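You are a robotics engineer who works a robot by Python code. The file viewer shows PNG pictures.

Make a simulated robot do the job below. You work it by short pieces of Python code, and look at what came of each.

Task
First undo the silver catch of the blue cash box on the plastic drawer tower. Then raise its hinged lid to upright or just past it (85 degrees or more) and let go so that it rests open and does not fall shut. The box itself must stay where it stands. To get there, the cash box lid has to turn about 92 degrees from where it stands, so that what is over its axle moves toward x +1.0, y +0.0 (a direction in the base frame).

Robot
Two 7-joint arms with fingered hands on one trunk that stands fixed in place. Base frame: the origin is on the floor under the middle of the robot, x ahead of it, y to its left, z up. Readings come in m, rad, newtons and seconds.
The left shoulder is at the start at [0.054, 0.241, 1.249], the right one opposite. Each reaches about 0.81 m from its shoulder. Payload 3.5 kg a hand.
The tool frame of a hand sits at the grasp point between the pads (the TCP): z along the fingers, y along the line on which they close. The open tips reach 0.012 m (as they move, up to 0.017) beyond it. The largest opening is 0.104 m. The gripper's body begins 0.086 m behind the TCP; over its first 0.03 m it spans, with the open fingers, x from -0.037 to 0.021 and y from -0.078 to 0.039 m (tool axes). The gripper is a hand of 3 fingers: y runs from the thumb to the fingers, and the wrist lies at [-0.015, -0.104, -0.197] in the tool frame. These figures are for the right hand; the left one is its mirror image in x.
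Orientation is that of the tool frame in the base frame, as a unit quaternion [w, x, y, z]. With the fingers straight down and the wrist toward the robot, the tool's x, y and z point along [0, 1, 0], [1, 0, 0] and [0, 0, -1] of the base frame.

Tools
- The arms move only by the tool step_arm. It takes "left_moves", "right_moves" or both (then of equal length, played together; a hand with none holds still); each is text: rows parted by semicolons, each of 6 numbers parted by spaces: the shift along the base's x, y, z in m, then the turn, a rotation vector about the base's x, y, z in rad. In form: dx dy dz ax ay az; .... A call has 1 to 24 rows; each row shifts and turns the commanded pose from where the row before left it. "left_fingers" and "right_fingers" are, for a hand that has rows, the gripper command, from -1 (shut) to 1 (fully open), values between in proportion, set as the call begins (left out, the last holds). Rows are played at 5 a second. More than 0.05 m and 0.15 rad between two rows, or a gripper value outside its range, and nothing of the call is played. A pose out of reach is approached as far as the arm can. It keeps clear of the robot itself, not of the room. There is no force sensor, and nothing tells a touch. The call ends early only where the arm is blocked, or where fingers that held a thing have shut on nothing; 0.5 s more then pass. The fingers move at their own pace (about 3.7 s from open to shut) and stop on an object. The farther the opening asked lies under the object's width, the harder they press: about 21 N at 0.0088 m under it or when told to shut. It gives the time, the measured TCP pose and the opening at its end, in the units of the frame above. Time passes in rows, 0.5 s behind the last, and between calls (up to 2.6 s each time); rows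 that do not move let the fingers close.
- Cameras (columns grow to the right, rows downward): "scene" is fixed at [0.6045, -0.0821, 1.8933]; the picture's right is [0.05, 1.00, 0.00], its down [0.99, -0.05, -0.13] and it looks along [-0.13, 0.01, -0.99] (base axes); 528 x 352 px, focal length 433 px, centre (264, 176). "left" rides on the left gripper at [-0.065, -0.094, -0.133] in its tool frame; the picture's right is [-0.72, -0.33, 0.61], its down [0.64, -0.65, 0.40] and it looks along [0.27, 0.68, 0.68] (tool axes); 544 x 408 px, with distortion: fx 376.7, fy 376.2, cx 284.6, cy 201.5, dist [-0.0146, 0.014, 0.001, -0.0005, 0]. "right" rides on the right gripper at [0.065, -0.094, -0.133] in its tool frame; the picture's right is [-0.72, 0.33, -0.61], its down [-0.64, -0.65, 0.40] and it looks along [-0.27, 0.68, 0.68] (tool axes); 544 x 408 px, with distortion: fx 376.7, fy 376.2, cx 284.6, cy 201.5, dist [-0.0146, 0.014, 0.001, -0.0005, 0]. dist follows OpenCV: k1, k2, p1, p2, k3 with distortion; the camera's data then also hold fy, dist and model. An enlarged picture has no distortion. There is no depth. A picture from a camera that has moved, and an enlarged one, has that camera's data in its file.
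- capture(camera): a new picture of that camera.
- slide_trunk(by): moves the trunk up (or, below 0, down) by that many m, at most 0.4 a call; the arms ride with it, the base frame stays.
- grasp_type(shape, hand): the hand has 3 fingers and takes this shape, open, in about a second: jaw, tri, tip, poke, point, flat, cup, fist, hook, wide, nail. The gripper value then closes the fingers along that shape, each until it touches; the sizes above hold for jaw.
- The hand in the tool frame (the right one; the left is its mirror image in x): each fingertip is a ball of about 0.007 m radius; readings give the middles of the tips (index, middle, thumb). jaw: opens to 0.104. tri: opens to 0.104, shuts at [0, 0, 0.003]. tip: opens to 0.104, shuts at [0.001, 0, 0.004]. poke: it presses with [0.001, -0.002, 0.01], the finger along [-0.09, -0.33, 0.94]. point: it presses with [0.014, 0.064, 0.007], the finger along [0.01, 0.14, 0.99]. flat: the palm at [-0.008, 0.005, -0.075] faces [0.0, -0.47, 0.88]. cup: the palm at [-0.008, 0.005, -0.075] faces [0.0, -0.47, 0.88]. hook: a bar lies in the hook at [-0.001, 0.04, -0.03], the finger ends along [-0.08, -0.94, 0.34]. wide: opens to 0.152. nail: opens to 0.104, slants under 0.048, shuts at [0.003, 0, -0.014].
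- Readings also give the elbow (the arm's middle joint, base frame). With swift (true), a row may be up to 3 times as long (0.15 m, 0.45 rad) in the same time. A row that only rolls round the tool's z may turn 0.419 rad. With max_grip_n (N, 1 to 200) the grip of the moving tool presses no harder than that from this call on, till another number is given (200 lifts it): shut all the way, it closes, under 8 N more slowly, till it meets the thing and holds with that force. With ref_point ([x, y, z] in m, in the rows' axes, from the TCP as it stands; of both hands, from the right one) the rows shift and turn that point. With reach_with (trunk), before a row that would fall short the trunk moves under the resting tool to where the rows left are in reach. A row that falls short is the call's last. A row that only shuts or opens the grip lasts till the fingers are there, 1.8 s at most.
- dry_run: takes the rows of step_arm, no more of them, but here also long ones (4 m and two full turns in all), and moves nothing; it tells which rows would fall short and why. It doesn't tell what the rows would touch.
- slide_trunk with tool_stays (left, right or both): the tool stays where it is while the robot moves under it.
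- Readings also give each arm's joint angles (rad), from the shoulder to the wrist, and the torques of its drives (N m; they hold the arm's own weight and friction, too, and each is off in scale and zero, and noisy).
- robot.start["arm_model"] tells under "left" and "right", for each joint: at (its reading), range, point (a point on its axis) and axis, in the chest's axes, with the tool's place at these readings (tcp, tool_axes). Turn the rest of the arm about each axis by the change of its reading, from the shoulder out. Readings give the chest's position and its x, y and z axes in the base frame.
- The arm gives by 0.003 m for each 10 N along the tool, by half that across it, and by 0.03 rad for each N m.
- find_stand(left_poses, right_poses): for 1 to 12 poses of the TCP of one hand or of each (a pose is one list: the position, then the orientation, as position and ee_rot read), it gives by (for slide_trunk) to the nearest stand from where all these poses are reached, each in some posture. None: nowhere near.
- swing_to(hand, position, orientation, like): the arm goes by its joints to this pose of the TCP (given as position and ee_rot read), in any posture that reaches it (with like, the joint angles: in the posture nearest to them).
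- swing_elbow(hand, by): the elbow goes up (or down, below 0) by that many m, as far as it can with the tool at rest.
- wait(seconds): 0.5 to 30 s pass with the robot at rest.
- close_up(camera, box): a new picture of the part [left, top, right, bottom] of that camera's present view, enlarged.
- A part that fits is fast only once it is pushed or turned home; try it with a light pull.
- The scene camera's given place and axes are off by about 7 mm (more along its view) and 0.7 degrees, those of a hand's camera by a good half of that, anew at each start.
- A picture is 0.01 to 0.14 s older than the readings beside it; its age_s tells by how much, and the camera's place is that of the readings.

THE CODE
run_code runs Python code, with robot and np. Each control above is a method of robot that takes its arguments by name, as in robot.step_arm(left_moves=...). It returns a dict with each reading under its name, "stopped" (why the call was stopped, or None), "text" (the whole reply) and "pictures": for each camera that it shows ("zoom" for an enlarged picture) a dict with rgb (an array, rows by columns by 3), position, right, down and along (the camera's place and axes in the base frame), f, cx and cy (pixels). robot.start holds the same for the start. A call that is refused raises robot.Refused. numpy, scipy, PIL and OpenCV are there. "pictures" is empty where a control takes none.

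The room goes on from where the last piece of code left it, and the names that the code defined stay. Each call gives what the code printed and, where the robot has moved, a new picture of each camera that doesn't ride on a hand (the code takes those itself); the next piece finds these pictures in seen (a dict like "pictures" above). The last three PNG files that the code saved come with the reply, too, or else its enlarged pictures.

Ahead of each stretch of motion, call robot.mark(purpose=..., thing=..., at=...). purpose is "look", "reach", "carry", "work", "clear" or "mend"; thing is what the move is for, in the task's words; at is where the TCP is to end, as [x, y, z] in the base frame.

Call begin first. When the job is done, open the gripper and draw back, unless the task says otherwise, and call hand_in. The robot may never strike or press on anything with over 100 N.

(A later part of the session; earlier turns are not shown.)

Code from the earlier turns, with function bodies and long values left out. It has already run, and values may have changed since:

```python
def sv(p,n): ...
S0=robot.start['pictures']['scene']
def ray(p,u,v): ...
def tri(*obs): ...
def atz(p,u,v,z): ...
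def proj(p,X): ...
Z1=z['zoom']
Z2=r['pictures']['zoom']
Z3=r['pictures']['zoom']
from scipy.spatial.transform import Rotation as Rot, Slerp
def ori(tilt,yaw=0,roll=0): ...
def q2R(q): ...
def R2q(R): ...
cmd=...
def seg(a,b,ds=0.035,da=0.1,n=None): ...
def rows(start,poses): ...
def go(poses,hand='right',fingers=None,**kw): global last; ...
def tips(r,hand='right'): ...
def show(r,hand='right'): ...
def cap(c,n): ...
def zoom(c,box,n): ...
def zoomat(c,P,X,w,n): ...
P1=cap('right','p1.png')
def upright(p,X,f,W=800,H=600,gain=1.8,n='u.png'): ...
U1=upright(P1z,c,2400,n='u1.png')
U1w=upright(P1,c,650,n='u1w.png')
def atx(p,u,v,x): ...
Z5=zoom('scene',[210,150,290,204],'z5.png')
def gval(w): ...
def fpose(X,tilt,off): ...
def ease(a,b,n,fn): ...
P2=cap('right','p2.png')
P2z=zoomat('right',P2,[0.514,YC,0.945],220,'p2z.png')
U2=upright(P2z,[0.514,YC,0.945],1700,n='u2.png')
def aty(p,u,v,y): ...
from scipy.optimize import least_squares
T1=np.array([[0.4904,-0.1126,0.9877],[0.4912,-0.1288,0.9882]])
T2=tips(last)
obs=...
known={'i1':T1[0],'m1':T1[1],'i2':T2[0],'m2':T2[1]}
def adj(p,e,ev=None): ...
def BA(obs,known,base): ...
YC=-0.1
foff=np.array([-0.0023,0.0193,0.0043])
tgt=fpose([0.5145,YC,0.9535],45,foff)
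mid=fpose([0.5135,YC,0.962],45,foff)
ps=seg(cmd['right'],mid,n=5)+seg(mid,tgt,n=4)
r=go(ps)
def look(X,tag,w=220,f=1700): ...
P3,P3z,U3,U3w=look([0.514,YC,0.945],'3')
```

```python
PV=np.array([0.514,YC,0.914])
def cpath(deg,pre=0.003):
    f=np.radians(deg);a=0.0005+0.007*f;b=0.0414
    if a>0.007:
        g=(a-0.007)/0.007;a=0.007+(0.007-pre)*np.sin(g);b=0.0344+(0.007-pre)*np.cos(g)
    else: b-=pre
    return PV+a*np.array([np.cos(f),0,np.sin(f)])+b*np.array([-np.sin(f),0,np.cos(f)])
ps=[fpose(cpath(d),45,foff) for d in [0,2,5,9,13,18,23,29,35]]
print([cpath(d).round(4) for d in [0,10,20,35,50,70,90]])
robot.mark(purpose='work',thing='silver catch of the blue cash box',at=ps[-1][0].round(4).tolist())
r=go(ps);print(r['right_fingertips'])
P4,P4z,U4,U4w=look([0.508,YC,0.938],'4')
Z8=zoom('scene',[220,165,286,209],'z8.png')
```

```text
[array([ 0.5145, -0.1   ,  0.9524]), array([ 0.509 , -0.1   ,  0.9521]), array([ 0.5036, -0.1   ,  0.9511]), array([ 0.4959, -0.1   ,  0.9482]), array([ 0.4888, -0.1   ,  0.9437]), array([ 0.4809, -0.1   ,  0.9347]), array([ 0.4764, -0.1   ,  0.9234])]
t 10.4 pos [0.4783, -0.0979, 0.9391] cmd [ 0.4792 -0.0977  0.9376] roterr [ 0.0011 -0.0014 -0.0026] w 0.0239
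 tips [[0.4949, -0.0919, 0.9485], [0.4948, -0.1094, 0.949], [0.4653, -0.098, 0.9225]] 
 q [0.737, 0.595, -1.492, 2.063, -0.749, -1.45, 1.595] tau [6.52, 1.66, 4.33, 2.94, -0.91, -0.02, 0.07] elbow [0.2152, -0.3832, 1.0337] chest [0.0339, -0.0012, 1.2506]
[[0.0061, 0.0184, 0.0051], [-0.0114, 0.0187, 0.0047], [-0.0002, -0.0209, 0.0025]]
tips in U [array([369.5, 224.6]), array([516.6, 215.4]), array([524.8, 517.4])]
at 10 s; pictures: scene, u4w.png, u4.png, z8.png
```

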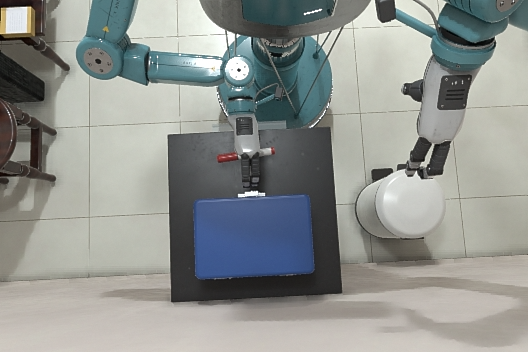

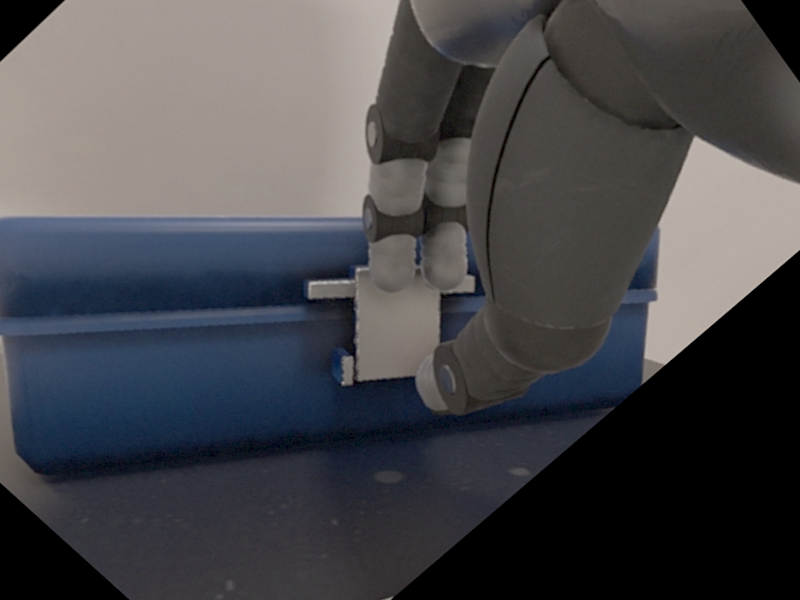

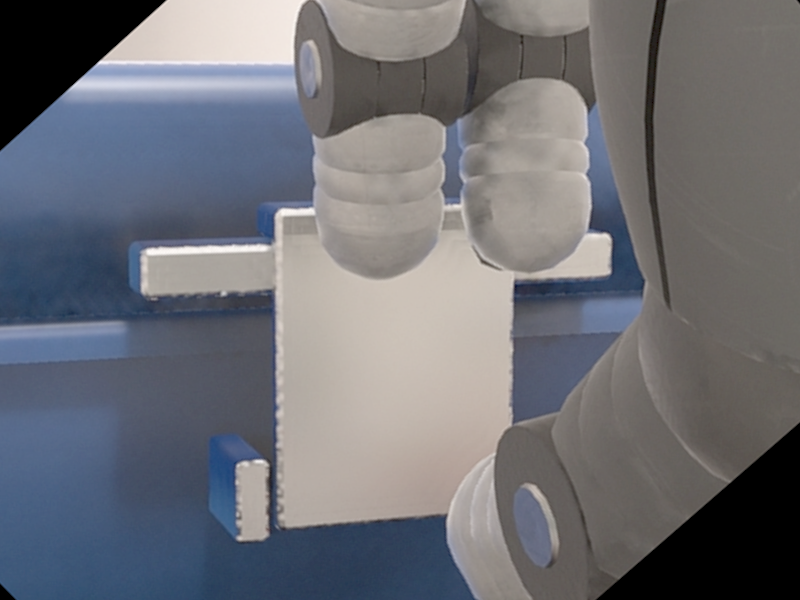

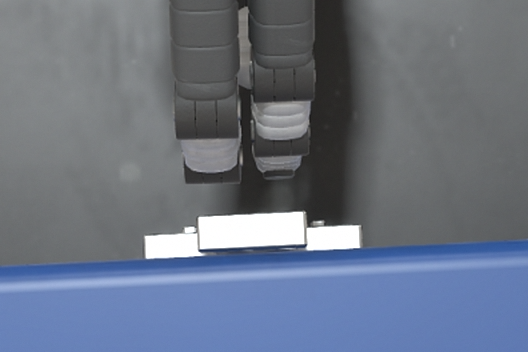

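```python
T3=np.array([[0.5152,-0.0914,0.956],[0.5147,-0.1096,0.9546]]);T4=tips(last)
obs+=[('tL',U3,'h',4,271,273,3),('tR',U3,'h',4,529,262,3),('bL',U3,'h',4,251,263,3),('barL',U3,'h',4,124,315,3),('barLb',U3,'h',4,126,369,3),('barLback',U3,'h',4,109,305,3),('lugL',U3,'h',4,246,547,3),
('tL',U4,'h',5,275,208,3),('bL',U4,'h',5,258,203,3),('barL',U4,'h',5,141,247,3),('barLb',U4,'h',5,142,298,3),('barLback',U4,'h',5,129,241,3),('lugL',U4,'h',5,253,460,3),('botL',U4,'h',5,278,529,3),('barR',U4,'h',5,612,233,3),
('i3',U3,'h',4,323,200,5),('m3',U3,'h',4,468,199,5),('i4',U4,'h',5,380,214,5),('m4',U4,'h',5,526,208,5)]
known.update(i3=T3[0],m3=T3[1],i4=T4[0],m4=T4[1])
xb=BA(obs,known,{0:S0,1:P1,2:P2,3:P0right,4:P3,5:P4})
AM=robot.start['arm_model']['right']
def fk(r):
    q=np.array(r['right_joint angles'])-AM['at'];P=np.array(AM['point']+[AM['tcp']]);A=np.array(AM['axis'])
    for i in range(7):
        R=Rot.from_rotvec(A[i]*q[i]);P[i+1:]=P[i]+R.apply(P[i+1:]-P[i]);
        if i<6:A[i+1:]=R.apply(A[i+1:])
    C=np.array(r['chest axes']).T
    return P@C.T+r['chest position'],A@C.T
def Jv(r,X):
    P,A=fk(r);return np.array([np.cross(A[i],X-P[i]) for i in range(7)])
print(fk(last)[0][-1],last['right_position']);print(Jv(last,tips(last)[0]).round(3))
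rr=[robot.capture(camera='right') for _ in range(4)];print(rr[0].keys());print([x.get('right_joint torques') for x in rr])
```

```text
cost 10.533986781068533 eh [-0.0002  0.0003  0.0004  0.0007 -0.002  -0.0013] es [ 0.0009 -0.0004 -0.0013  0.0024  0.004  -0.0019]
bL [ 0.5205 -0.0849  0.9482] [0.0009 0.0005 0.0005]
bR [ 0.5207 -0.1147  0.948 ] [0.0009 0.0005 0.0005]
barL [ 0.515  -0.0695  0.9441] [0.0009 0.0005 0.0005]
barLb [ 0.5156 -0.0696  0.9381] [0.0013 0.0006 0.0006]
barLback [ 0.5222 -0.0693  0.944 ] [0.0013 0.0006 0.0006]
barR [ 0.5148 -0.13    0.9438] [0.0009 0.0006 0.0005]
botL [ 0.5113 -0.0846  0.9098] [0.0015 0.0006 0.0008]
i1 [ 0.4903 -0.1119  0.9876] [0.0007 0.0006 0.0006]
i2 [ 0.5113 -0.092   0.9669] [0.0007 0.0006 0.0006]
i3 [ 0.5151 -0.0916  0.9558] [0.0008 0.0006 0.0005]
i4 [ 0.4949 -0.0921  0.9489] [0.0008 0.0006 0.0005]
lugL [ 0.5109 -0.0814  0.9185] [0.0009 0.0005 0.0006]
m1 [ 0.4908 -0.1288  0.9877] [0.0007 0.0006 0.0007]
m2 [ 0.5107 -0.1097  0.9664] [0.0007 0.0006 0.0006]
m3 [ 0.5149 -0.1092  0.955 ] [0.0008 0.0006 0.0005]
m4 [ 0.4948 -0.1095  0.9491] [0.0008 0.0006 0.0005]
tL [ 0.5111 -0.0846  0.9485] [0.0009 0.0005 0.0005]
tR [ 0.511  -0.1148  0.9484] [0.0009 0.0005 0.0005]
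twR [ 0.7462 -0.2948  0.8795] [0.0033 0.0022 0.0071]
[ 0.47848024 -0.09862651  0.93849141] [0.4783, -0.0979, 0.9391]
[[ 0.3    0.     0.441]
 [ 0.09  -0.505 -0.12 ]
 [ 0.268 -0.143  0.322]
 [-0.181  0.246  0.246]
 [-0.054 -0.003 -0.225]
 [-0.023  0.235 -0.002]
 [ 0.003  0.023  0.022]]
dict_keys(['stopped', 'text', 'taken', 'pictures'])
[None, None, None, None]
at 10 s; pictures: none, as the robot has not moved
```

```python
free=last
def force(r,ref):
    X=tips(r)[:2].mean(0);J=Jv(r,X);d=np.array(r['right_joint torques'])-ref['right_joint torques'];w=np.array([1,1,1.5,2,6,6,3.])
    return np.linalg.lstsq(-J*w[:,None],d*w,rcond=None)[0].round(1)
foff=np.array([-0.0023,0.0247,0.0042])
a=fpose([0.502,YC,0.961],51,foff);b=fpose([0.514,YC,0.961],55,foff);c=fpose([0.514,YC,0.950],55,foff)
ps=seg(cmd['right'],a,n=2)+seg(a,b,n=3)+seg(b,c,n=5)
robot.mark(purpose='mend',thing='silver catch of the blue cash box',at=c[0].round(4).tolist())
d=robot.dry_run(right_moves=rows(cmd['right'],ps))['text'];print(d)
if 'every row' in d:
    r=go(ps,fingers=gval(0.036));print(r['right_fingertips'],force(r,free))
    P5,P5z,U5,U5w=look([0.514,YC,0.942],'5')
    Z9=zoom('scene',[220,165,286,209],'z9.png')
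```

```text
every row is in reach
right fingertips at the last pose, as now bent (base frame): [[0.51, -0.092, 0.946], [0.51, -0.109, 0.946], [0.486, -0.098, 0.914]]
t 12.9 pos [0.4955, -0.0972, 0.9337] cmd [ 0.4964 -0.0977  0.9322] roterr [ 0.0032 -0.0034 -0.0031] w 0.0361
 tips [[0.5131, -0.0912, 0.9532], [0.5136, -0.1082, 0.9525], [0.4824, -0.0969, 0.9105]] 
 q [0.726, 0.562, -1.543, 1.904, -0.977, -1.424, 1.749] tau [5.6, 1.47, 3.25, 1.75, -0.02, 0.01, 0.08] elbow [0.2126, -0.3766, 1.0303] chest [0.0335, -0.0012, 1.2505]
[[0.0061, 0.026, 0.0033], [-0.0109, 0.0258, 0.0041], [0.0002, -0.0265, 0.0025]] [-1.2  0.3  3.8]
tips in U [array([328.8, 198.5]), array([467.9, 209.8]), array([484.4, 619.9])]
at 13 s; pictures: scene, u5w.png, u5.png, z9.png
```

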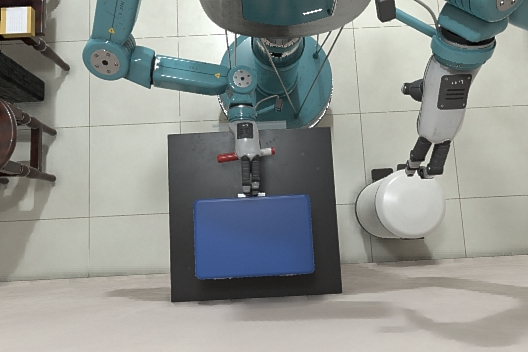

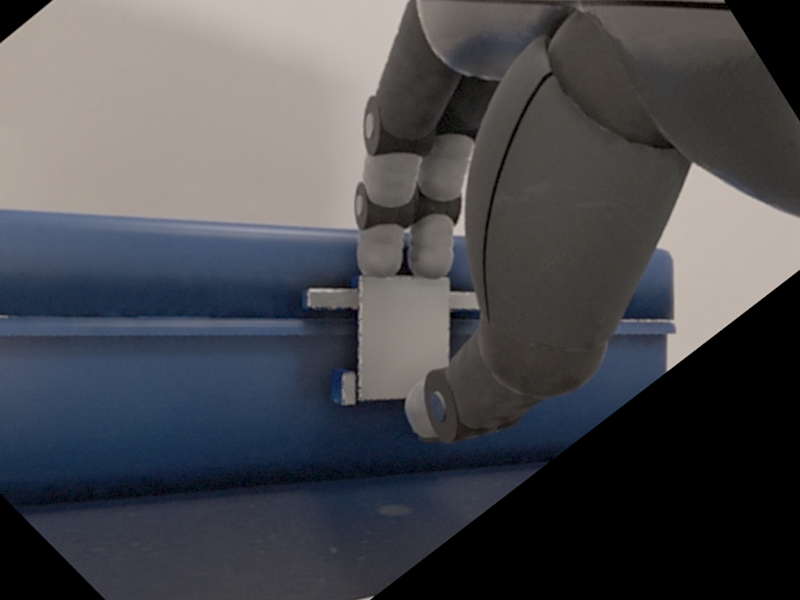

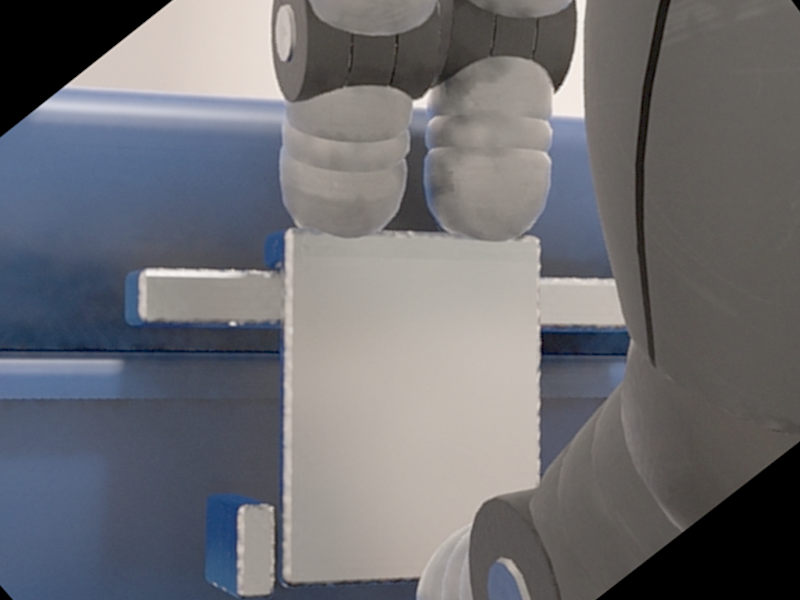

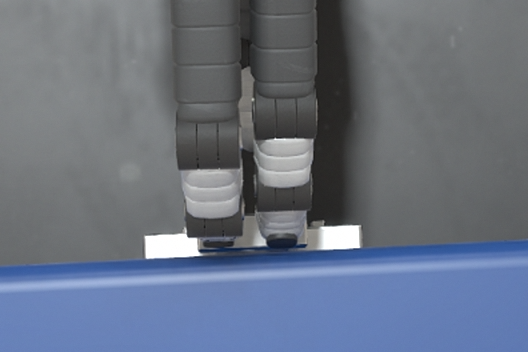

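```python
for uv in [(440,442),(490,420),(520,400),(560,394),(600,360),(680,345),(790,210)]: print(aty(U5w,*uv,-0.098))
print('marker',tri((P1,17,328),(Z1,285,58)), 'box bottom',atx(U5w,300,485,0.524),atx(U4w,300,449,0.524))
ps=[fpose(p,55,foff) for p in [[0.515,YC,0.9475],[0.515,YC,0.945],[0.513,YC,0.945],[0.511,YC,0.945],[0.509,YC,0.945],[0.507,YC,0.945]]]
robot.mark(purpose='work',thing='silver catch of the blue cash box',at=ps[-1][0].round(4).tolist())
r=go(ps);print(r['right_fingertips'],force(r,free))
P6,P6z,U6,U6w=look([0.514,YC,0.938],'6')
Z10=zoom('scene',[220,165,286,209],'z10.png')
```

```text
[ 0.4782 -0.098   0.9035]
[ 0.4511 -0.098   0.9133]
[ 0.4385 -0.098   0.9192]
[ 0.425 -0.098  0.922]
[ 0.4139 -0.098   0.9287]
[ 0.3971 -0.098   0.9318]
[ 0.3809 -0.098   0.9476]
marker (array([ 0.4136, -0.0519,  0.8852]), [0.0026, 0.0026]) box bottom [ 0.524  -0.0699  0.8833] [ 0.524  -0.0675  0.8833]
t 14.6 pos [0.491, -0.0976, 0.934] cmd [ 0.4894 -0.0977  0.9272] roterr [ 0.0039 -0.0129 -0.0044] w 0.0361
 tips [[0.5084, -0.0917, 0.9537], [0.5111, -0.1086, 0.9535], [0.4781, -0.0973, 0.9107]] 
 q [0.71, 0.56, -1.546, 1.902, -1.004, -1.433, 1.754] tau [0.63, 2.62, -0.21, 1.51, 1.86, 0.63, -0.13] elbow [0.2131, -0.3777, 1.0283] chest [0.0328, -0.0001, 1.2505]
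[[0.0061, 0.026, 0.0033], [-0.0108, 0.0275, 0.0056], [0.0002, -0.0265, 0.0025]] [ 4.1 -0.4 11.5]
tips in U [array([347.9, 158.9]), array([477. , 168.6]), array([501. , 571.6])]
at 15 s; pictures: scene, u6w.png, u6.png, z10.png
```

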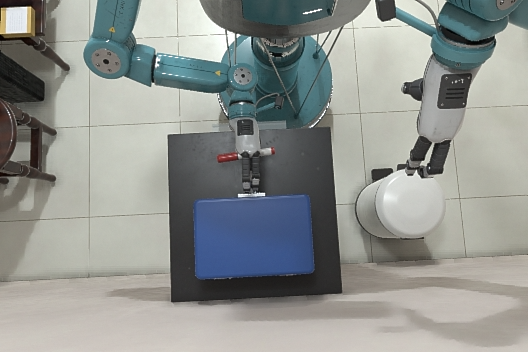

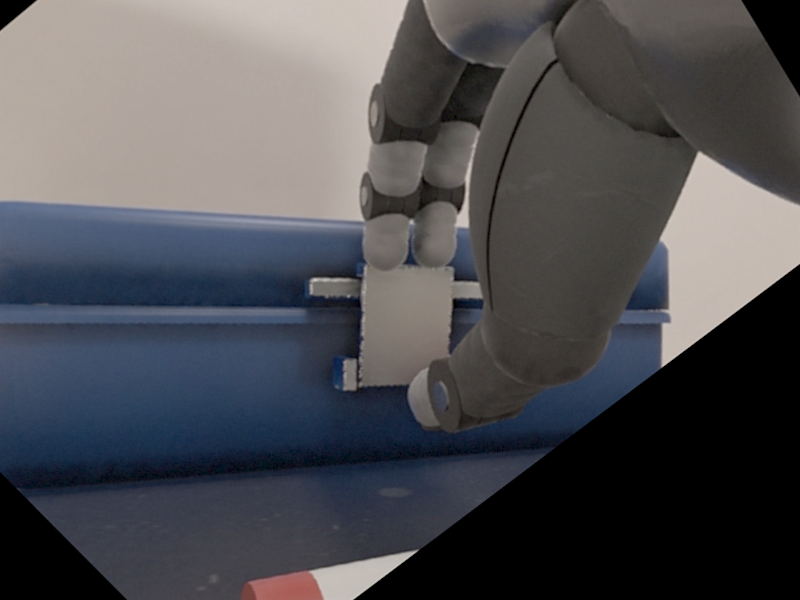

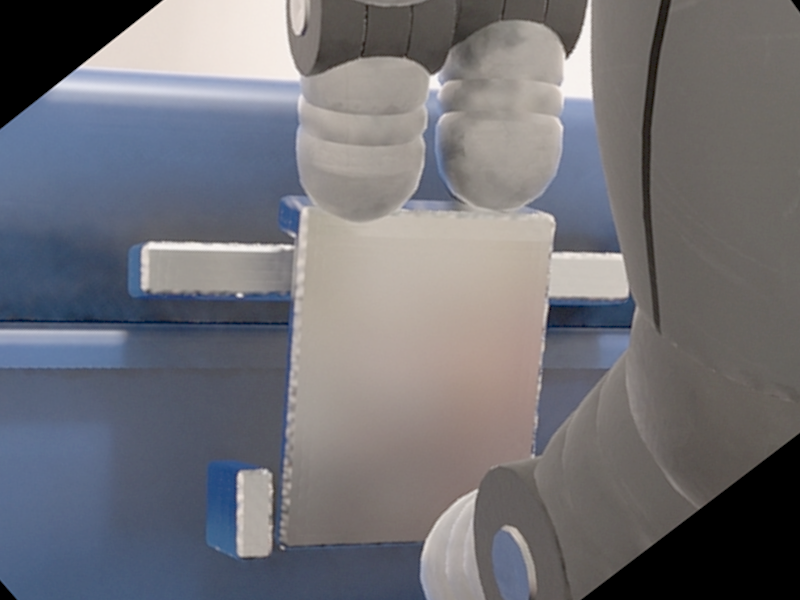

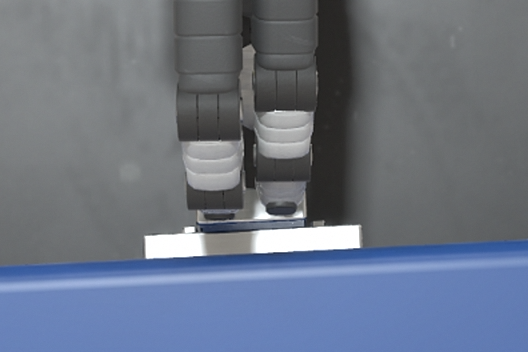

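```python
ps=[fpose(p,55,foff) for p in [[0.5045,YC,0.945],[0.502,YC,0.945],[0.499,YC,0.9448],[0.496,YC,0.9443],[0.493,YC,0.9436],[0.490,YC,0.9428]]]
robot.mark(purpose='work',thing='silver catch of the blue cash box',at=ps[-1][0].round(4).tolist())
r=go(ps);print(r['right_fingertips'],force(r,free))
P7,P7z,U7,U7w=look([0.505,YC,0.932],'7',w=240,f=1500)
Z11=zoom('scene',[220,165,286,209],'z11.png')
```

```text
t 16.7 pos [0.4696, -0.0982, 0.9276] cmd [ 0.4724 -0.0977  0.925 ] roterr [ 0.0038 -0.0053 -0.0012] w 0.0342
 tips [[0.4885, -0.0928, 0.9482], [0.4844, -0.1091, 0.9437], [0.4566, -0.0979, 0.9044]] 
 q [0.674, 0.572, -1.562, 1.941, -1.037, -1.461, 1.745] tau [5.34, 1.69, 3.47, 1.72, 0.1, 0.06, -0.06] elbow [0.1995, -0.379, 1.0243] chest [0.0329, -0.0001, 1.2503]
[[0.0055, 0.0277, 0.0038], [-0.0108, 0.0217, 0.003], [0.0002, -0.0265, 0.0025]] [-1.5  0.2  4.2]
tips in U [array([388.2, 169. ]), array([519.1, 205.3]), array([526.6, 545.9])]
at 17 s; pictures: scene, u7w.png, u7.png, z11.png
```

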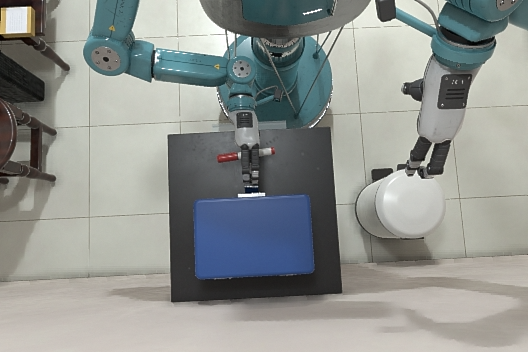

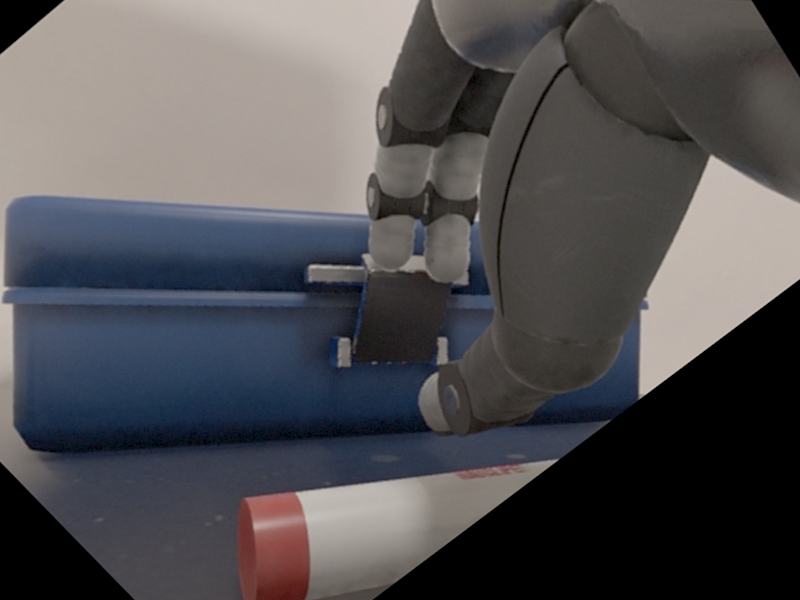

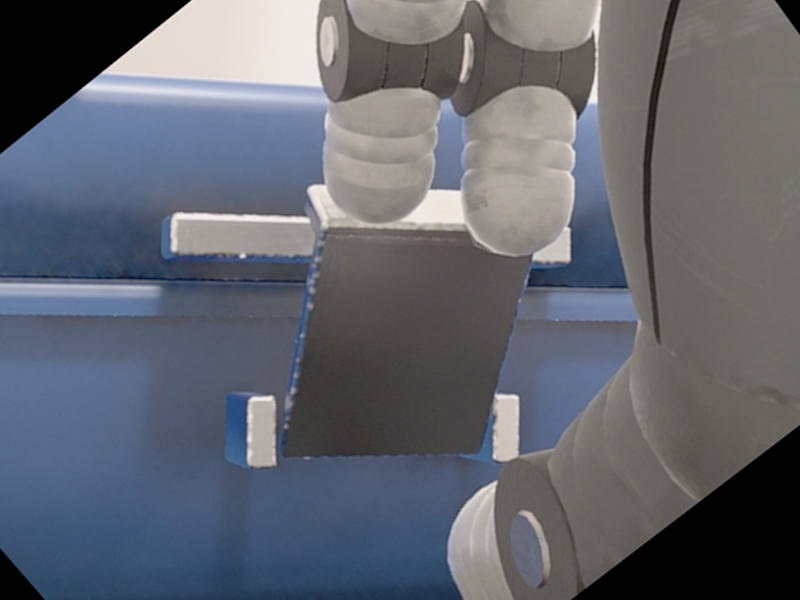

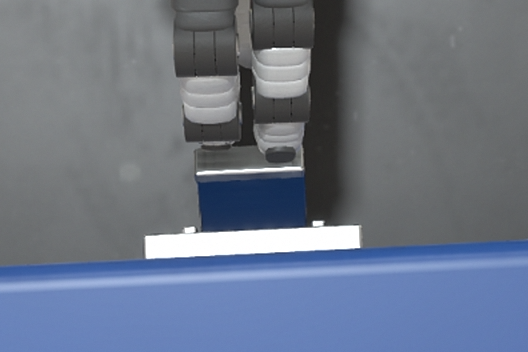

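```python
def cal(p,cam):
    pos,A=adj(p,xb[:6] if cam=='h' else xb[6:12]);q=dict(p);q.update(position=pos,right=A[:,0],down=A[:,1],along=A[:,2]);return q
def calU(U,P):
    pos,A=adj(P,xb[:6]);B=np.array([P['right'],P['down'],P['along']]).T;M=A@np.linalg.inv(B)
    q=dict(U);q.update(position=pos,right=M@U['right'],down=M@U['down'],along=M@U['along']);return q
U=calU(U7,P7);Z=cal(Z11,'s')
print('rear top L',tri((U,307,185),(Z,303,171)))
print('front top L',tri((U,323,229),(Z,304,145)))
print('bottom L',aty(U,283,456,-0.0846), 'lug',aty(U,262,395,-0.0814),aty(U,262,467,-0.0814))
```

```text
rear top L (array([ 0.4996, -0.085 ,  0.9465]), [0.0002, 0.0002])
front top L (array([ 0.4915, -0.0846,  0.9402]), [0.0001, 0.0001])
bottom L [ 0.5111 -0.0846  0.9099] lug [ 0.5103 -0.0814  0.9185] [ 0.5102 -0.0814  0.9086]
at 17 s; pictures: none, as the robot has not moved
```

```python
foff2=np.array([-0.0023,0.0183,0.0043])
a=fpose([0.487,YC,0.953],55,foff);b=fpose([0.495,YC,0.960],50,(foff+foff2)/2);c=fpose([0.508,YC,0.957],44,foff2)
ps=seg(cmd['right'],a,n=2)+seg(a,b,n=2)+seg(b,c,n=3)
robot.mark(purpose='work',thing='silver catch of the blue cash box',at=c[0].round(4).tolist())
r=go(ps,fingers=gval(0.022));print(r['right_fingertips'],force(r,free))
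P8,P8z,U8,U8w=look([0.505,YC,0.935],'8',w=240,f=1500)
Z12=zoom('scene',[220,165,286,209],'z12.png')
```

```text
t 18.7 pos [0.4908, -0.0993, 0.9483] cmd [ 0.4918 -0.0977  0.9474] roterr [0.0029 0.004  0.0042] w 0.0203
 tips [[0.5073, -0.094, 0.9581], [0.5068, -0.1101, 0.958], [0.4797, -0.0992, 0.9337]] 
 q [0.766, 0.602, -1.459, 2.07, -0.679, -1.424, 1.567] tau [7.92, 0.8, 5.05, 2.78, -0.77, 0.09, 0.02] elbow [0.2204, -0.3872, 1.0433] chest [0.0337, -0.0002, 1.2507]
[[0.0053, 0.0187, 0.0043], [-0.0108, 0.0183, 0.004], [0.0001, -0.0181, 0.0029]] [-2.7 -0.9  0.7]
tips in U [array([348.3, 119.2]), array([469.1, 115.2]), array([472.5, 361.1])]
at 19 s; pictures: scene, u8w.png, u8.png, z12.png
```

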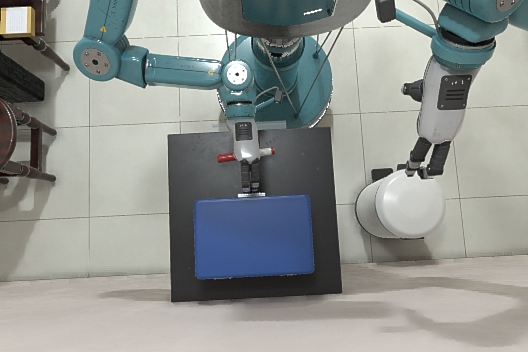

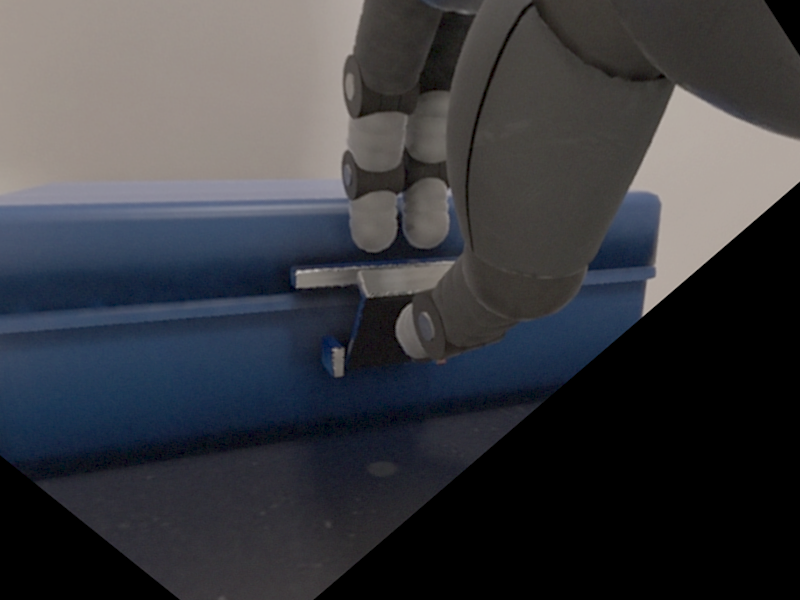

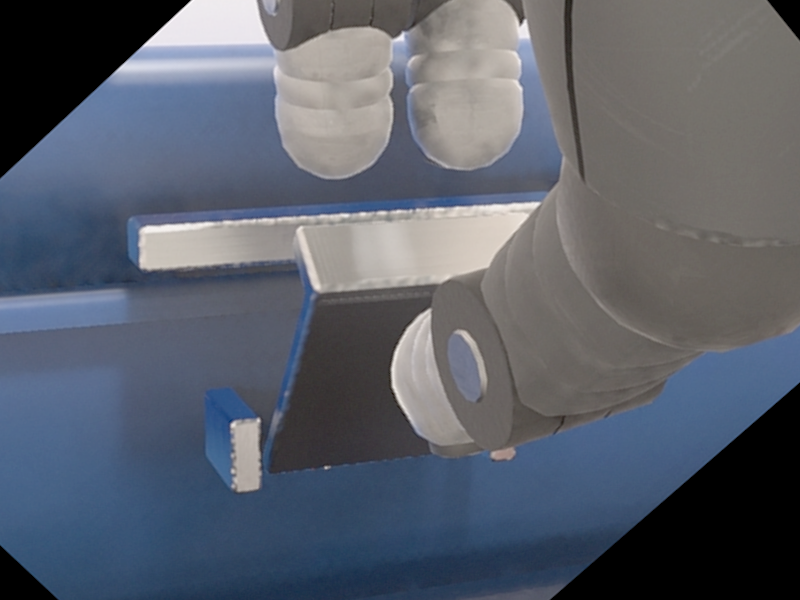

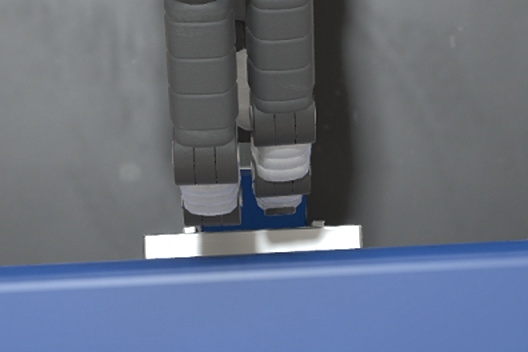

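```python
PV=np.array([0.5145,YC,0.9135])
def arc(psi,r=0.035): s=np.radians(psi);return PV+r*np.array([-np.sin(s),0,np.cos(s)])
thoff=np.array([0.0001,-0.0181,0.0029])
plan=[([0.508,YC,0.953],38),([0.507,YC,0.949],33),(arc(19),30),(arc(26),28),(arc(33),27),(arc(40),27),(arc(47),27)]
ps=[fpose(p,t,foff2) for p,t in plan]
for (p,R),psi in zip(ps,[17,17,19,26,33,40,47]):
    th=p+R.apply(thoff);print(th.round(4),round(np.linalg.norm((th-arc(psi+21+5.5))[[0,2]])-0.007,4))
robot.mark(purpose='work',thing='silver catch of the blue cash box',at=ps[-1][0].round(4).tolist())
r=go(ps);print(r['right_fingertips'],force(r,free))
P9,P9z,U9,U9w=look([0.50,YC,0.928],'9',w=240,f=1500)
Z13=zoom('scene',[220,165,286,209],'z13.png')
```

```text
[ 0.4785 -0.0976  0.9317] 0.007
[ 0.4757 -0.0976  0.9303] 0.01
[ 0.4709 -0.0976  0.9296] 0.0135
[ 0.4664 -0.0976  0.9291] 0.0142
[ 0.4624 -0.0976  0.9276] 0.0153
[ 0.4589 -0.0976  0.925 ] 0.0166
[ 0.4558 -0.0976  0.9221] 0.0181
t 20.5 pos [0.469, -0.0986, 0.9331] cmd [ 0.4706 -0.0977  0.9329] roterr [ 0.002  -0.0016 -0.0024] w 0.0203
 tips [[0.4876, -0.0934, 0.9378], [0.4871, -0.1095, 0.9379], [0.4542, -0.0984, 0.9223]] 
 q [0.806, 0.6, -1.375, 2.159, -0.293, -1.506, 1.426] tau [7.07, 2.22, 5.16, 3.03, -0.83, 0.17, 0.09] elbow [0.2334, -0.388, 1.0513] chest [0.0338, -0.0002, 1.2502]
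[[0.0053, 0.0187, 0.0043], [-0.0108, 0.0183, 0.004], [0.0001, -0.0181, 0.0029]] [-1.  -0.7  0.3]
tips in U [array([385.8, 272.5]), array([505.4, 256.1]), array([533.4, 503.8])]
at 21 s; pictures: scene, u9w.png, u9.png, z13.png
```

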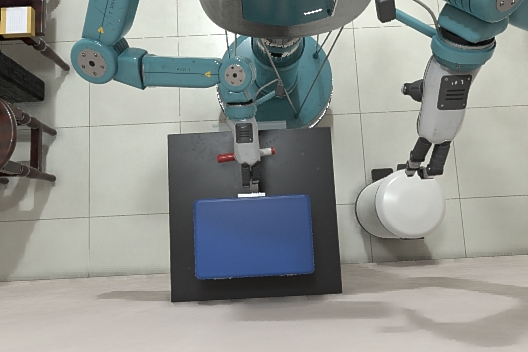

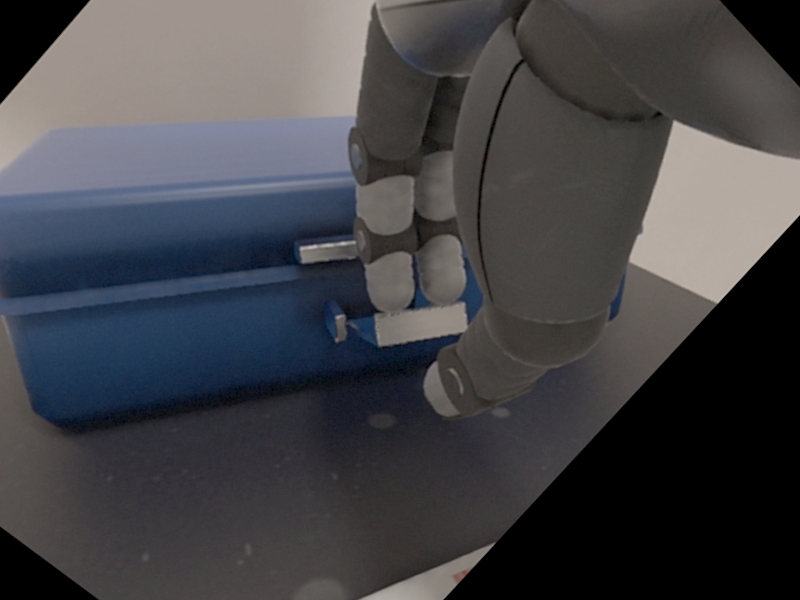

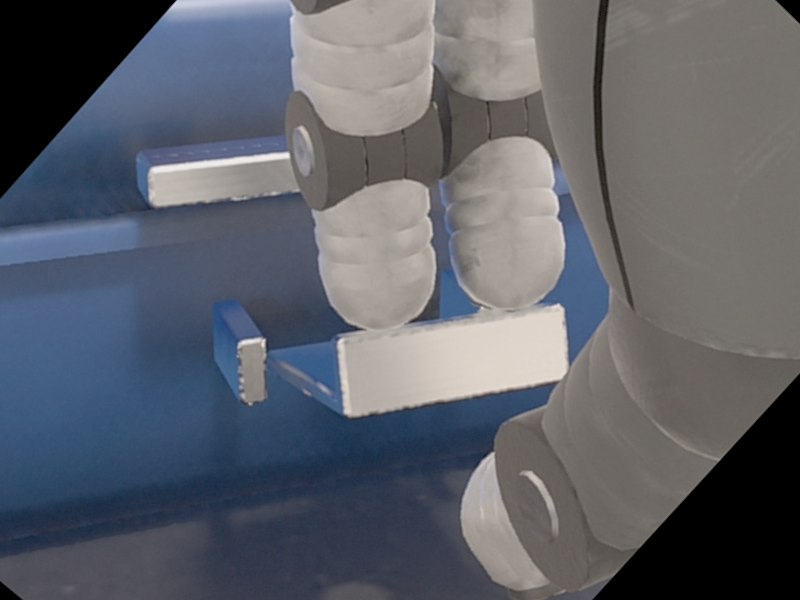

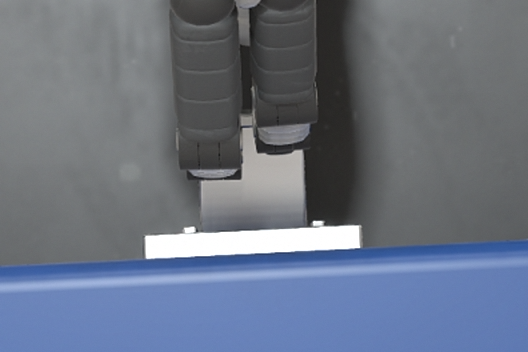

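```python
ps=[fpose(arc(s),27,foff2) for s in [54,61,68]]
robot.mark(purpose='work',thing='silver catch of the blue cash box',at=ps[-1][0].round(4).tolist())
r=go(ps);print(r['right_fingertips'],force(r,free))
P10,P10z,U10,U10w=look([0.50,YC,0.925],'10',w=240,f=1500)
Z14=zoom('scene',[185,160,335,290],'z14.png')
U=calU(U5,P5)
print('rim',atx(U,60,357,0.521),atx(U,60,399,0.521),'bar',atx(U,200,268,0.515),atx(U,200,326,0.515))
Zc=cal(Z3,'s')
for n,(u,v) in dict(h1a=(134,317),h1b=(189,314),h2a=(343,306),h2b=(397,303),front=(150,57)).items(): print(n,atz(Zc,u,v,0.937))
print('wall foot',atz(cal(S0,'s'),100,276,0),atz(cal(S0,'s'),400,261,0))
```

```text
t 21.4 pos [0.4628, -0.0978, 0.9211] cmd [ 0.4638 -0.0977  0.9221] roterr [ 0.002  -0.0016 -0.0024] w 0.0203
 tips [[0.4814, -0.0926, 0.9258], [0.4809, -0.1087, 0.9259], [0.448, -0.0976, 0.9103]] 
 q [0.78, 0.6, -1.391, 2.15, -0.328, -1.497, 1.442] tau [6.52, 1.19, 4.35, 2.86, -0.88, 0.21, 0.11] elbow [0.2254, -0.3879, 1.0483] chest [0.0338, -0.0002, 1.2502]
[[0.0053, 0.0187, 0.0043], [-0.0108, 0.0183, 0.004], [0.0001, -0.0181, 0.0029]] [-1.1 -1.1  0.7]
tips in U [array([395.5, 349.6]), array([514.7, 333.9]), array([541.4, 581.4])]
rim [ 0.521  -0.0626  0.9351] [ 0.521  -0.0626  0.9305] bar [ 0.515  -0.0767  0.9448] [ 0.515  -0.0768  0.9385]
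h1a [ 0.695  -0.1892  0.937 ]
h1b [ 0.6949 -0.152   0.937 ]
h2a [ 0.6951 -0.0477  0.937 ]
h2b [ 0.695  -0.0111  0.937 ]
front [ 0.5196 -0.1717  0.937 ]
wall foot [ 0.7453 -0.7827  0.    ] [0.7493 0.5063 0.    ]
at 21 s; pictures: scene, u10w.png, u10.png, z14.png
```

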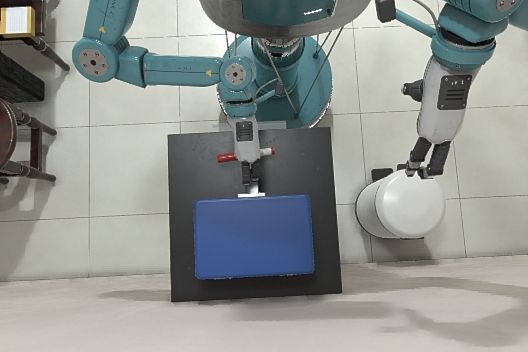

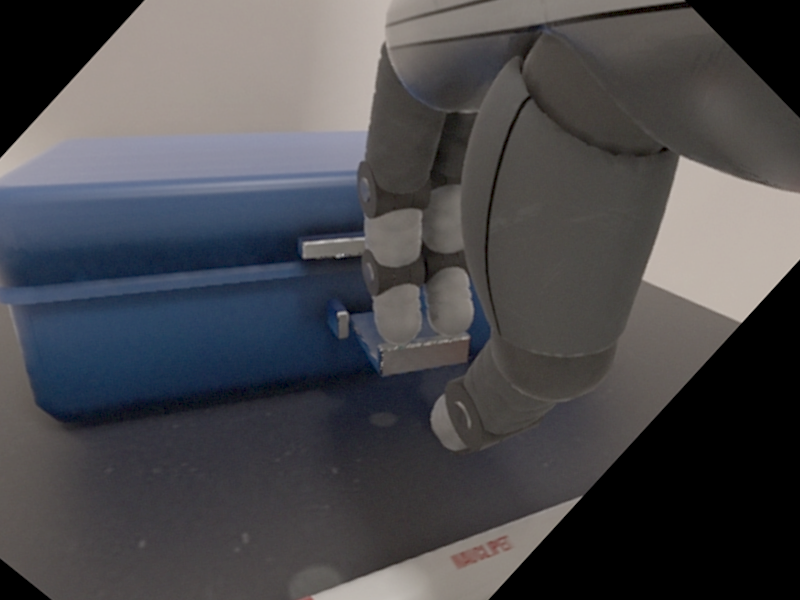

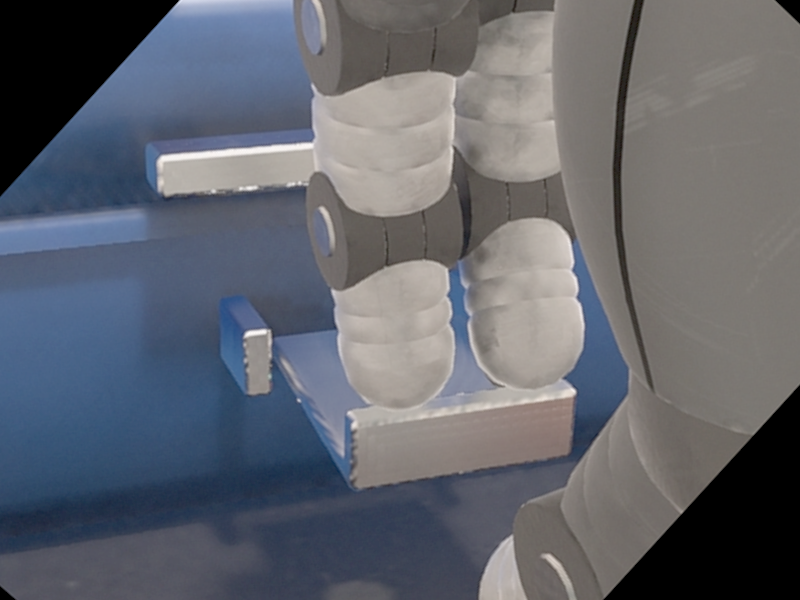

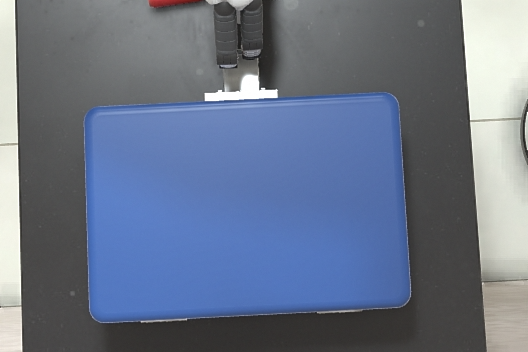

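```python
toff=np.array([0.0002,-0.0323,0.0025])
a=fpose([0.447,YC,0.922],34,(thoff+toff)/2);b=fpose([0.462,YC,0.934],47,toff);c=fpose([0.492,YC,0.932],54,toff);d=fpose([0.505,YC,0.929],54,toff);e=fpose([0.513,YC,0.929],54,toff)
ps=seg(cmd['right'],a,n=3)+seg(a,b,n=3)+seg(b,c,n=3)+seg(c,d,n=2)+seg(d,e,n=2)
robot.mark(purpose='reach',thing='hinged lid of the blue cash box',at=e[0].round(4).tolist())
t=robot.dry_run(right_moves=rows(cmd['right'],ps))['text'];print(t)
if 'every row' in t:
    r=go(ps,fingers=gval(0.048));print(r['right_fingertips'],force(r,free))
    P11,P11z,U11,U11w=look([0.515,YC,0.935],'11',w=220,f=1700)
    Z15=zoom('scene',[220,175,286,219],'z15.png')
```

```text
every row is in reach
right fingertips at the last pose, as now bent (base frame): [[0.543, -0.095, 0.969], [0.543, -0.112, 0.969], [0.521, -0.101, 0.94]]
t 24.4 pos [0.5305, -0.1009, 0.9555] cmd [ 0.53   -0.1002  0.9566] roterr [-0.0025  0.     -0.0013] w 0.0449
 tips [[0.552, -0.0954, 0.9778], [0.5519, -0.1124, 0.9782], [0.5144, -0.1018, 0.9285]] 
 q [0.798, 0.567, -1.482, 1.897, -0.859, -1.356, 1.702] tau [8.4, 0.77, 5.47, 2.74, -0.8, -0.01, 0.07] elbow [0.2315, -0.3782, 1.0443] chest [0.0338, -0.0002, 1.2503]
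[[0.0055, 0.0307, 0.0043], [-0.0115, 0.0309, 0.004], [-0.0009, -0.0313, 0.0029]] [-4.1 -0.6  0.1]
tips in U [array([ 229.3, -124.5]), array([ 371.4, -122.3]), array([419.6, 366.3])]
at 24 s; pictures: scene, u11w.png, u11.png, z15.png
```

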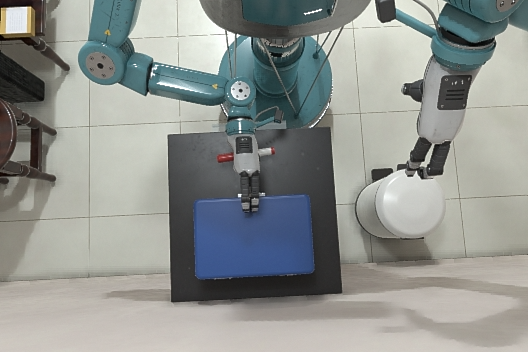

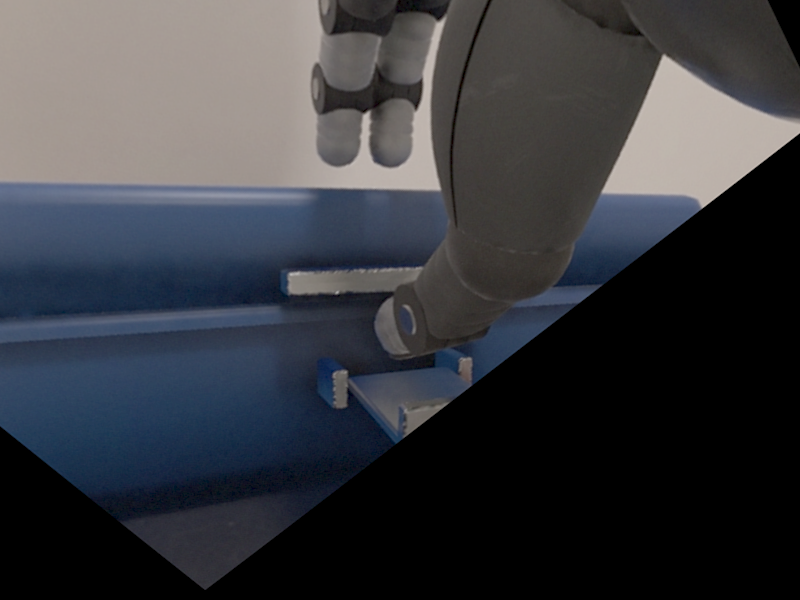

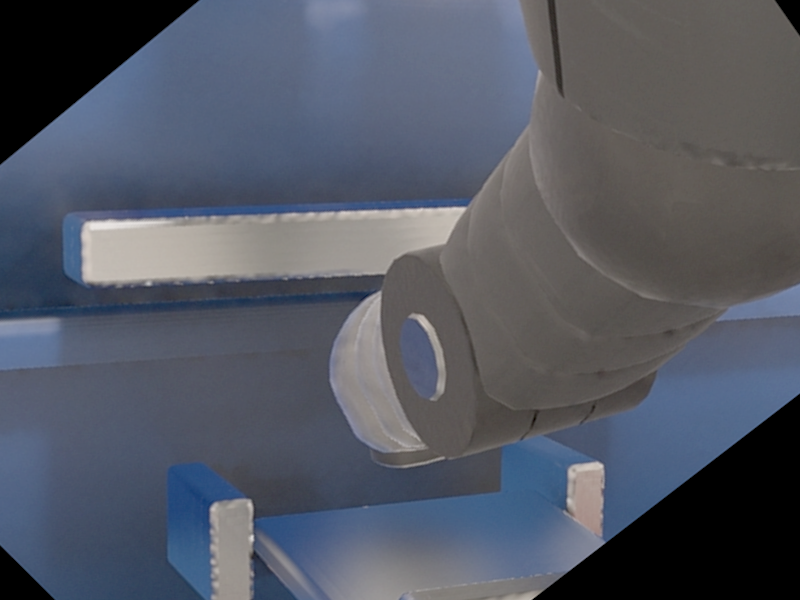

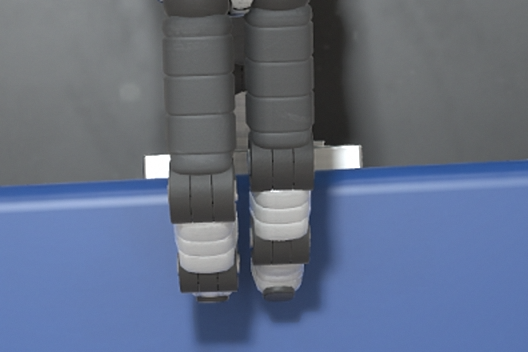

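```python
free2=last
H=np.array([0.694,YC,0.935])
def lid(th,r,h=-0.005):
    t=np.radians(th);return H+r*np.array([-np.cos(t),0,np.sin(t)])+h*np.array([np.sin(t),0,np.cos(t)])
plan=[(0,0.182),(1,0.1822),(2.5,0.1822),(4.5,0.182),(7,0.1815),(10,0.181),(13.5,0.1805),(17,0.180),(20,0.1797)]
ps=[fpose(lid(t,rr),54,toff) for t,rr in plan]
full=ps+[fpose(lid(t,0.177),54+(t-20)/7,toff) for t in range(26,99,6)]
print(robot.dry_run(right_moves=rows(cmd['right'],full))['text'])
robot.mark(purpose='work',thing='hinged lid of the blue cash box',at=ps[-1][0].round(4).tolist())
r=go(ps);print(r['right_fingertips'],force(r,free2))
P12,P12z,U12,U12w=look(lid(20,0.18,0),'12',w=260,f=1400)
Z16=zoom('scene',[185,180,325,290],'z16.png')
```

```text
every row is in reach
right fingertips at the last pose, as now bent (base frame): [[0.741, -0.095, 1.168], [0.741, -0.112, 1.168], [0.714, -0.101, 1.113]]
t 26.7 pos [0.54, -0.0995, 1.0193] cmd [ 0.5404 -0.1002  1.0194] roterr [-0.0019  0.0032 -0.0025] w 0.0479
 tips [[0.5616, -0.094, 1.0415], [0.5614, -0.111, 1.0419], [0.5239, -0.0999, 0.9918]] 
 q [0.887, 0.59, -1.41, 2.037, -0.71, -1.388, 1.552] tau [8.36, 1.74, 5.43, 2.36, -0.93, 0.09, 0.12] elbow [0.2474, -0.3862, 1.0637] chest [0.0338, -0.0002, 1.2506]
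[[0.0055, 0.0307, 0.0043], [-0.0115, 0.0309, 0.004], [-0.0004, -0.0317, 0.0033]] [-1.5 -0.2 -0.1]
tips in U [array([246.5, -71. ]), array([364.9, -69.3]), array([402.6, 341.6])]
at 27 s; pictures: scene, u12w.png, u12.png, z16.png
```

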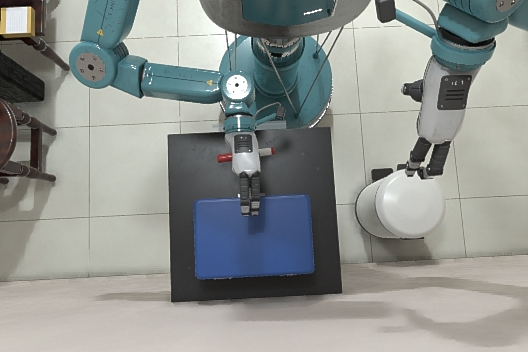

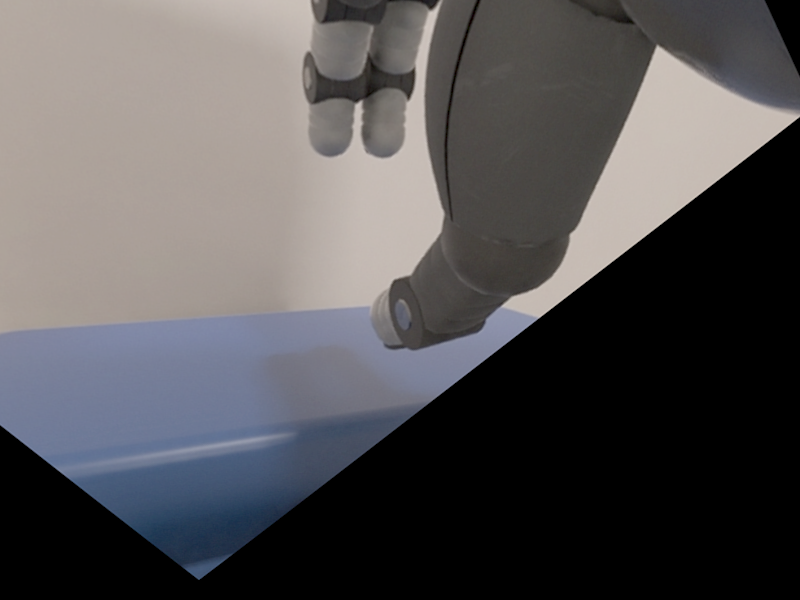

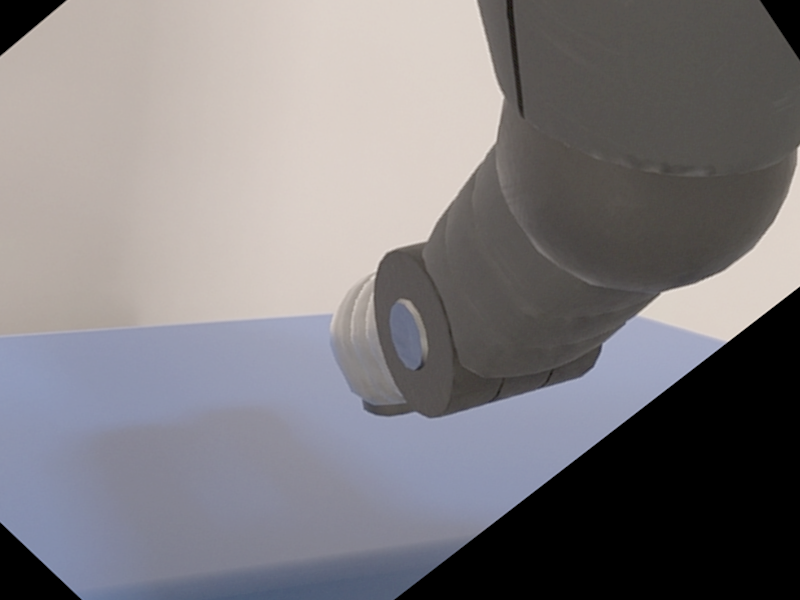

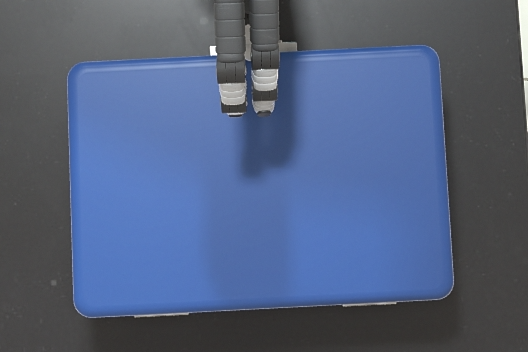

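```python
free3=last
toff=np.array([-0.0004,-0.0317,0.0033])
pts=[[0.512,0.986],[0.504,0.972],[0.502,0.955],[0.502,0.939],[0.505,0.930],[0.511,0.9285],[0.5155,0.9285],[0.5162,0.930],[0.5165,0.932],[0.517,0.934],[0.5175,0.936]]
ps=[fpose([x,YC,z],54,toff) for x,z in pts]
robot.mark(purpose='mend',thing='hinged lid of the blue cash box',at=ps[-1][0].round(4).tolist())
r=go(ps);print(r['right_fingertips'],force(r,free2))
P13,P13z,U13,U13w=look([0.515,YC,0.938],'13',w=220,f=1700)
Z17=zoom('scene',[185,180,325,290],'z17.png')
```

```text
t 29.4 pos [0.5326, -0.1001, 0.9639] cmd [ 0.5335 -0.0996  0.9636] roterr [-0.0013  0.0013 -0.0006] w 0.0498
 tips [[0.5542, -0.0946, 0.9862], [0.554, -0.1116, 0.9865], [0.5148, -0.0998, 0.9353]] 
 q [0.799, 0.567, -1.463, 1.911, -0.846, -1.349, 1.679] tau [9.42, 1.61, 6.05, 3.16, -1.37, -0.26, 0.05] elbow [0.2321, -0.378, 1.0471] chest [0.0339, -0.0002, 1.2503]
[[0.0055, 0.0307, 0.0043], [-0.0115, 0.0309, 0.004], [0.0003, -0.0336, 0.0025]] [ 1.   1.  -2.4]
tips in U [array([ 211.9, -188. ]), array([ 356.5, -184.7]), array([398.9, 328.4])]
at 29 s; pictures: scene, u13w.png, u13.png, z17.png
```

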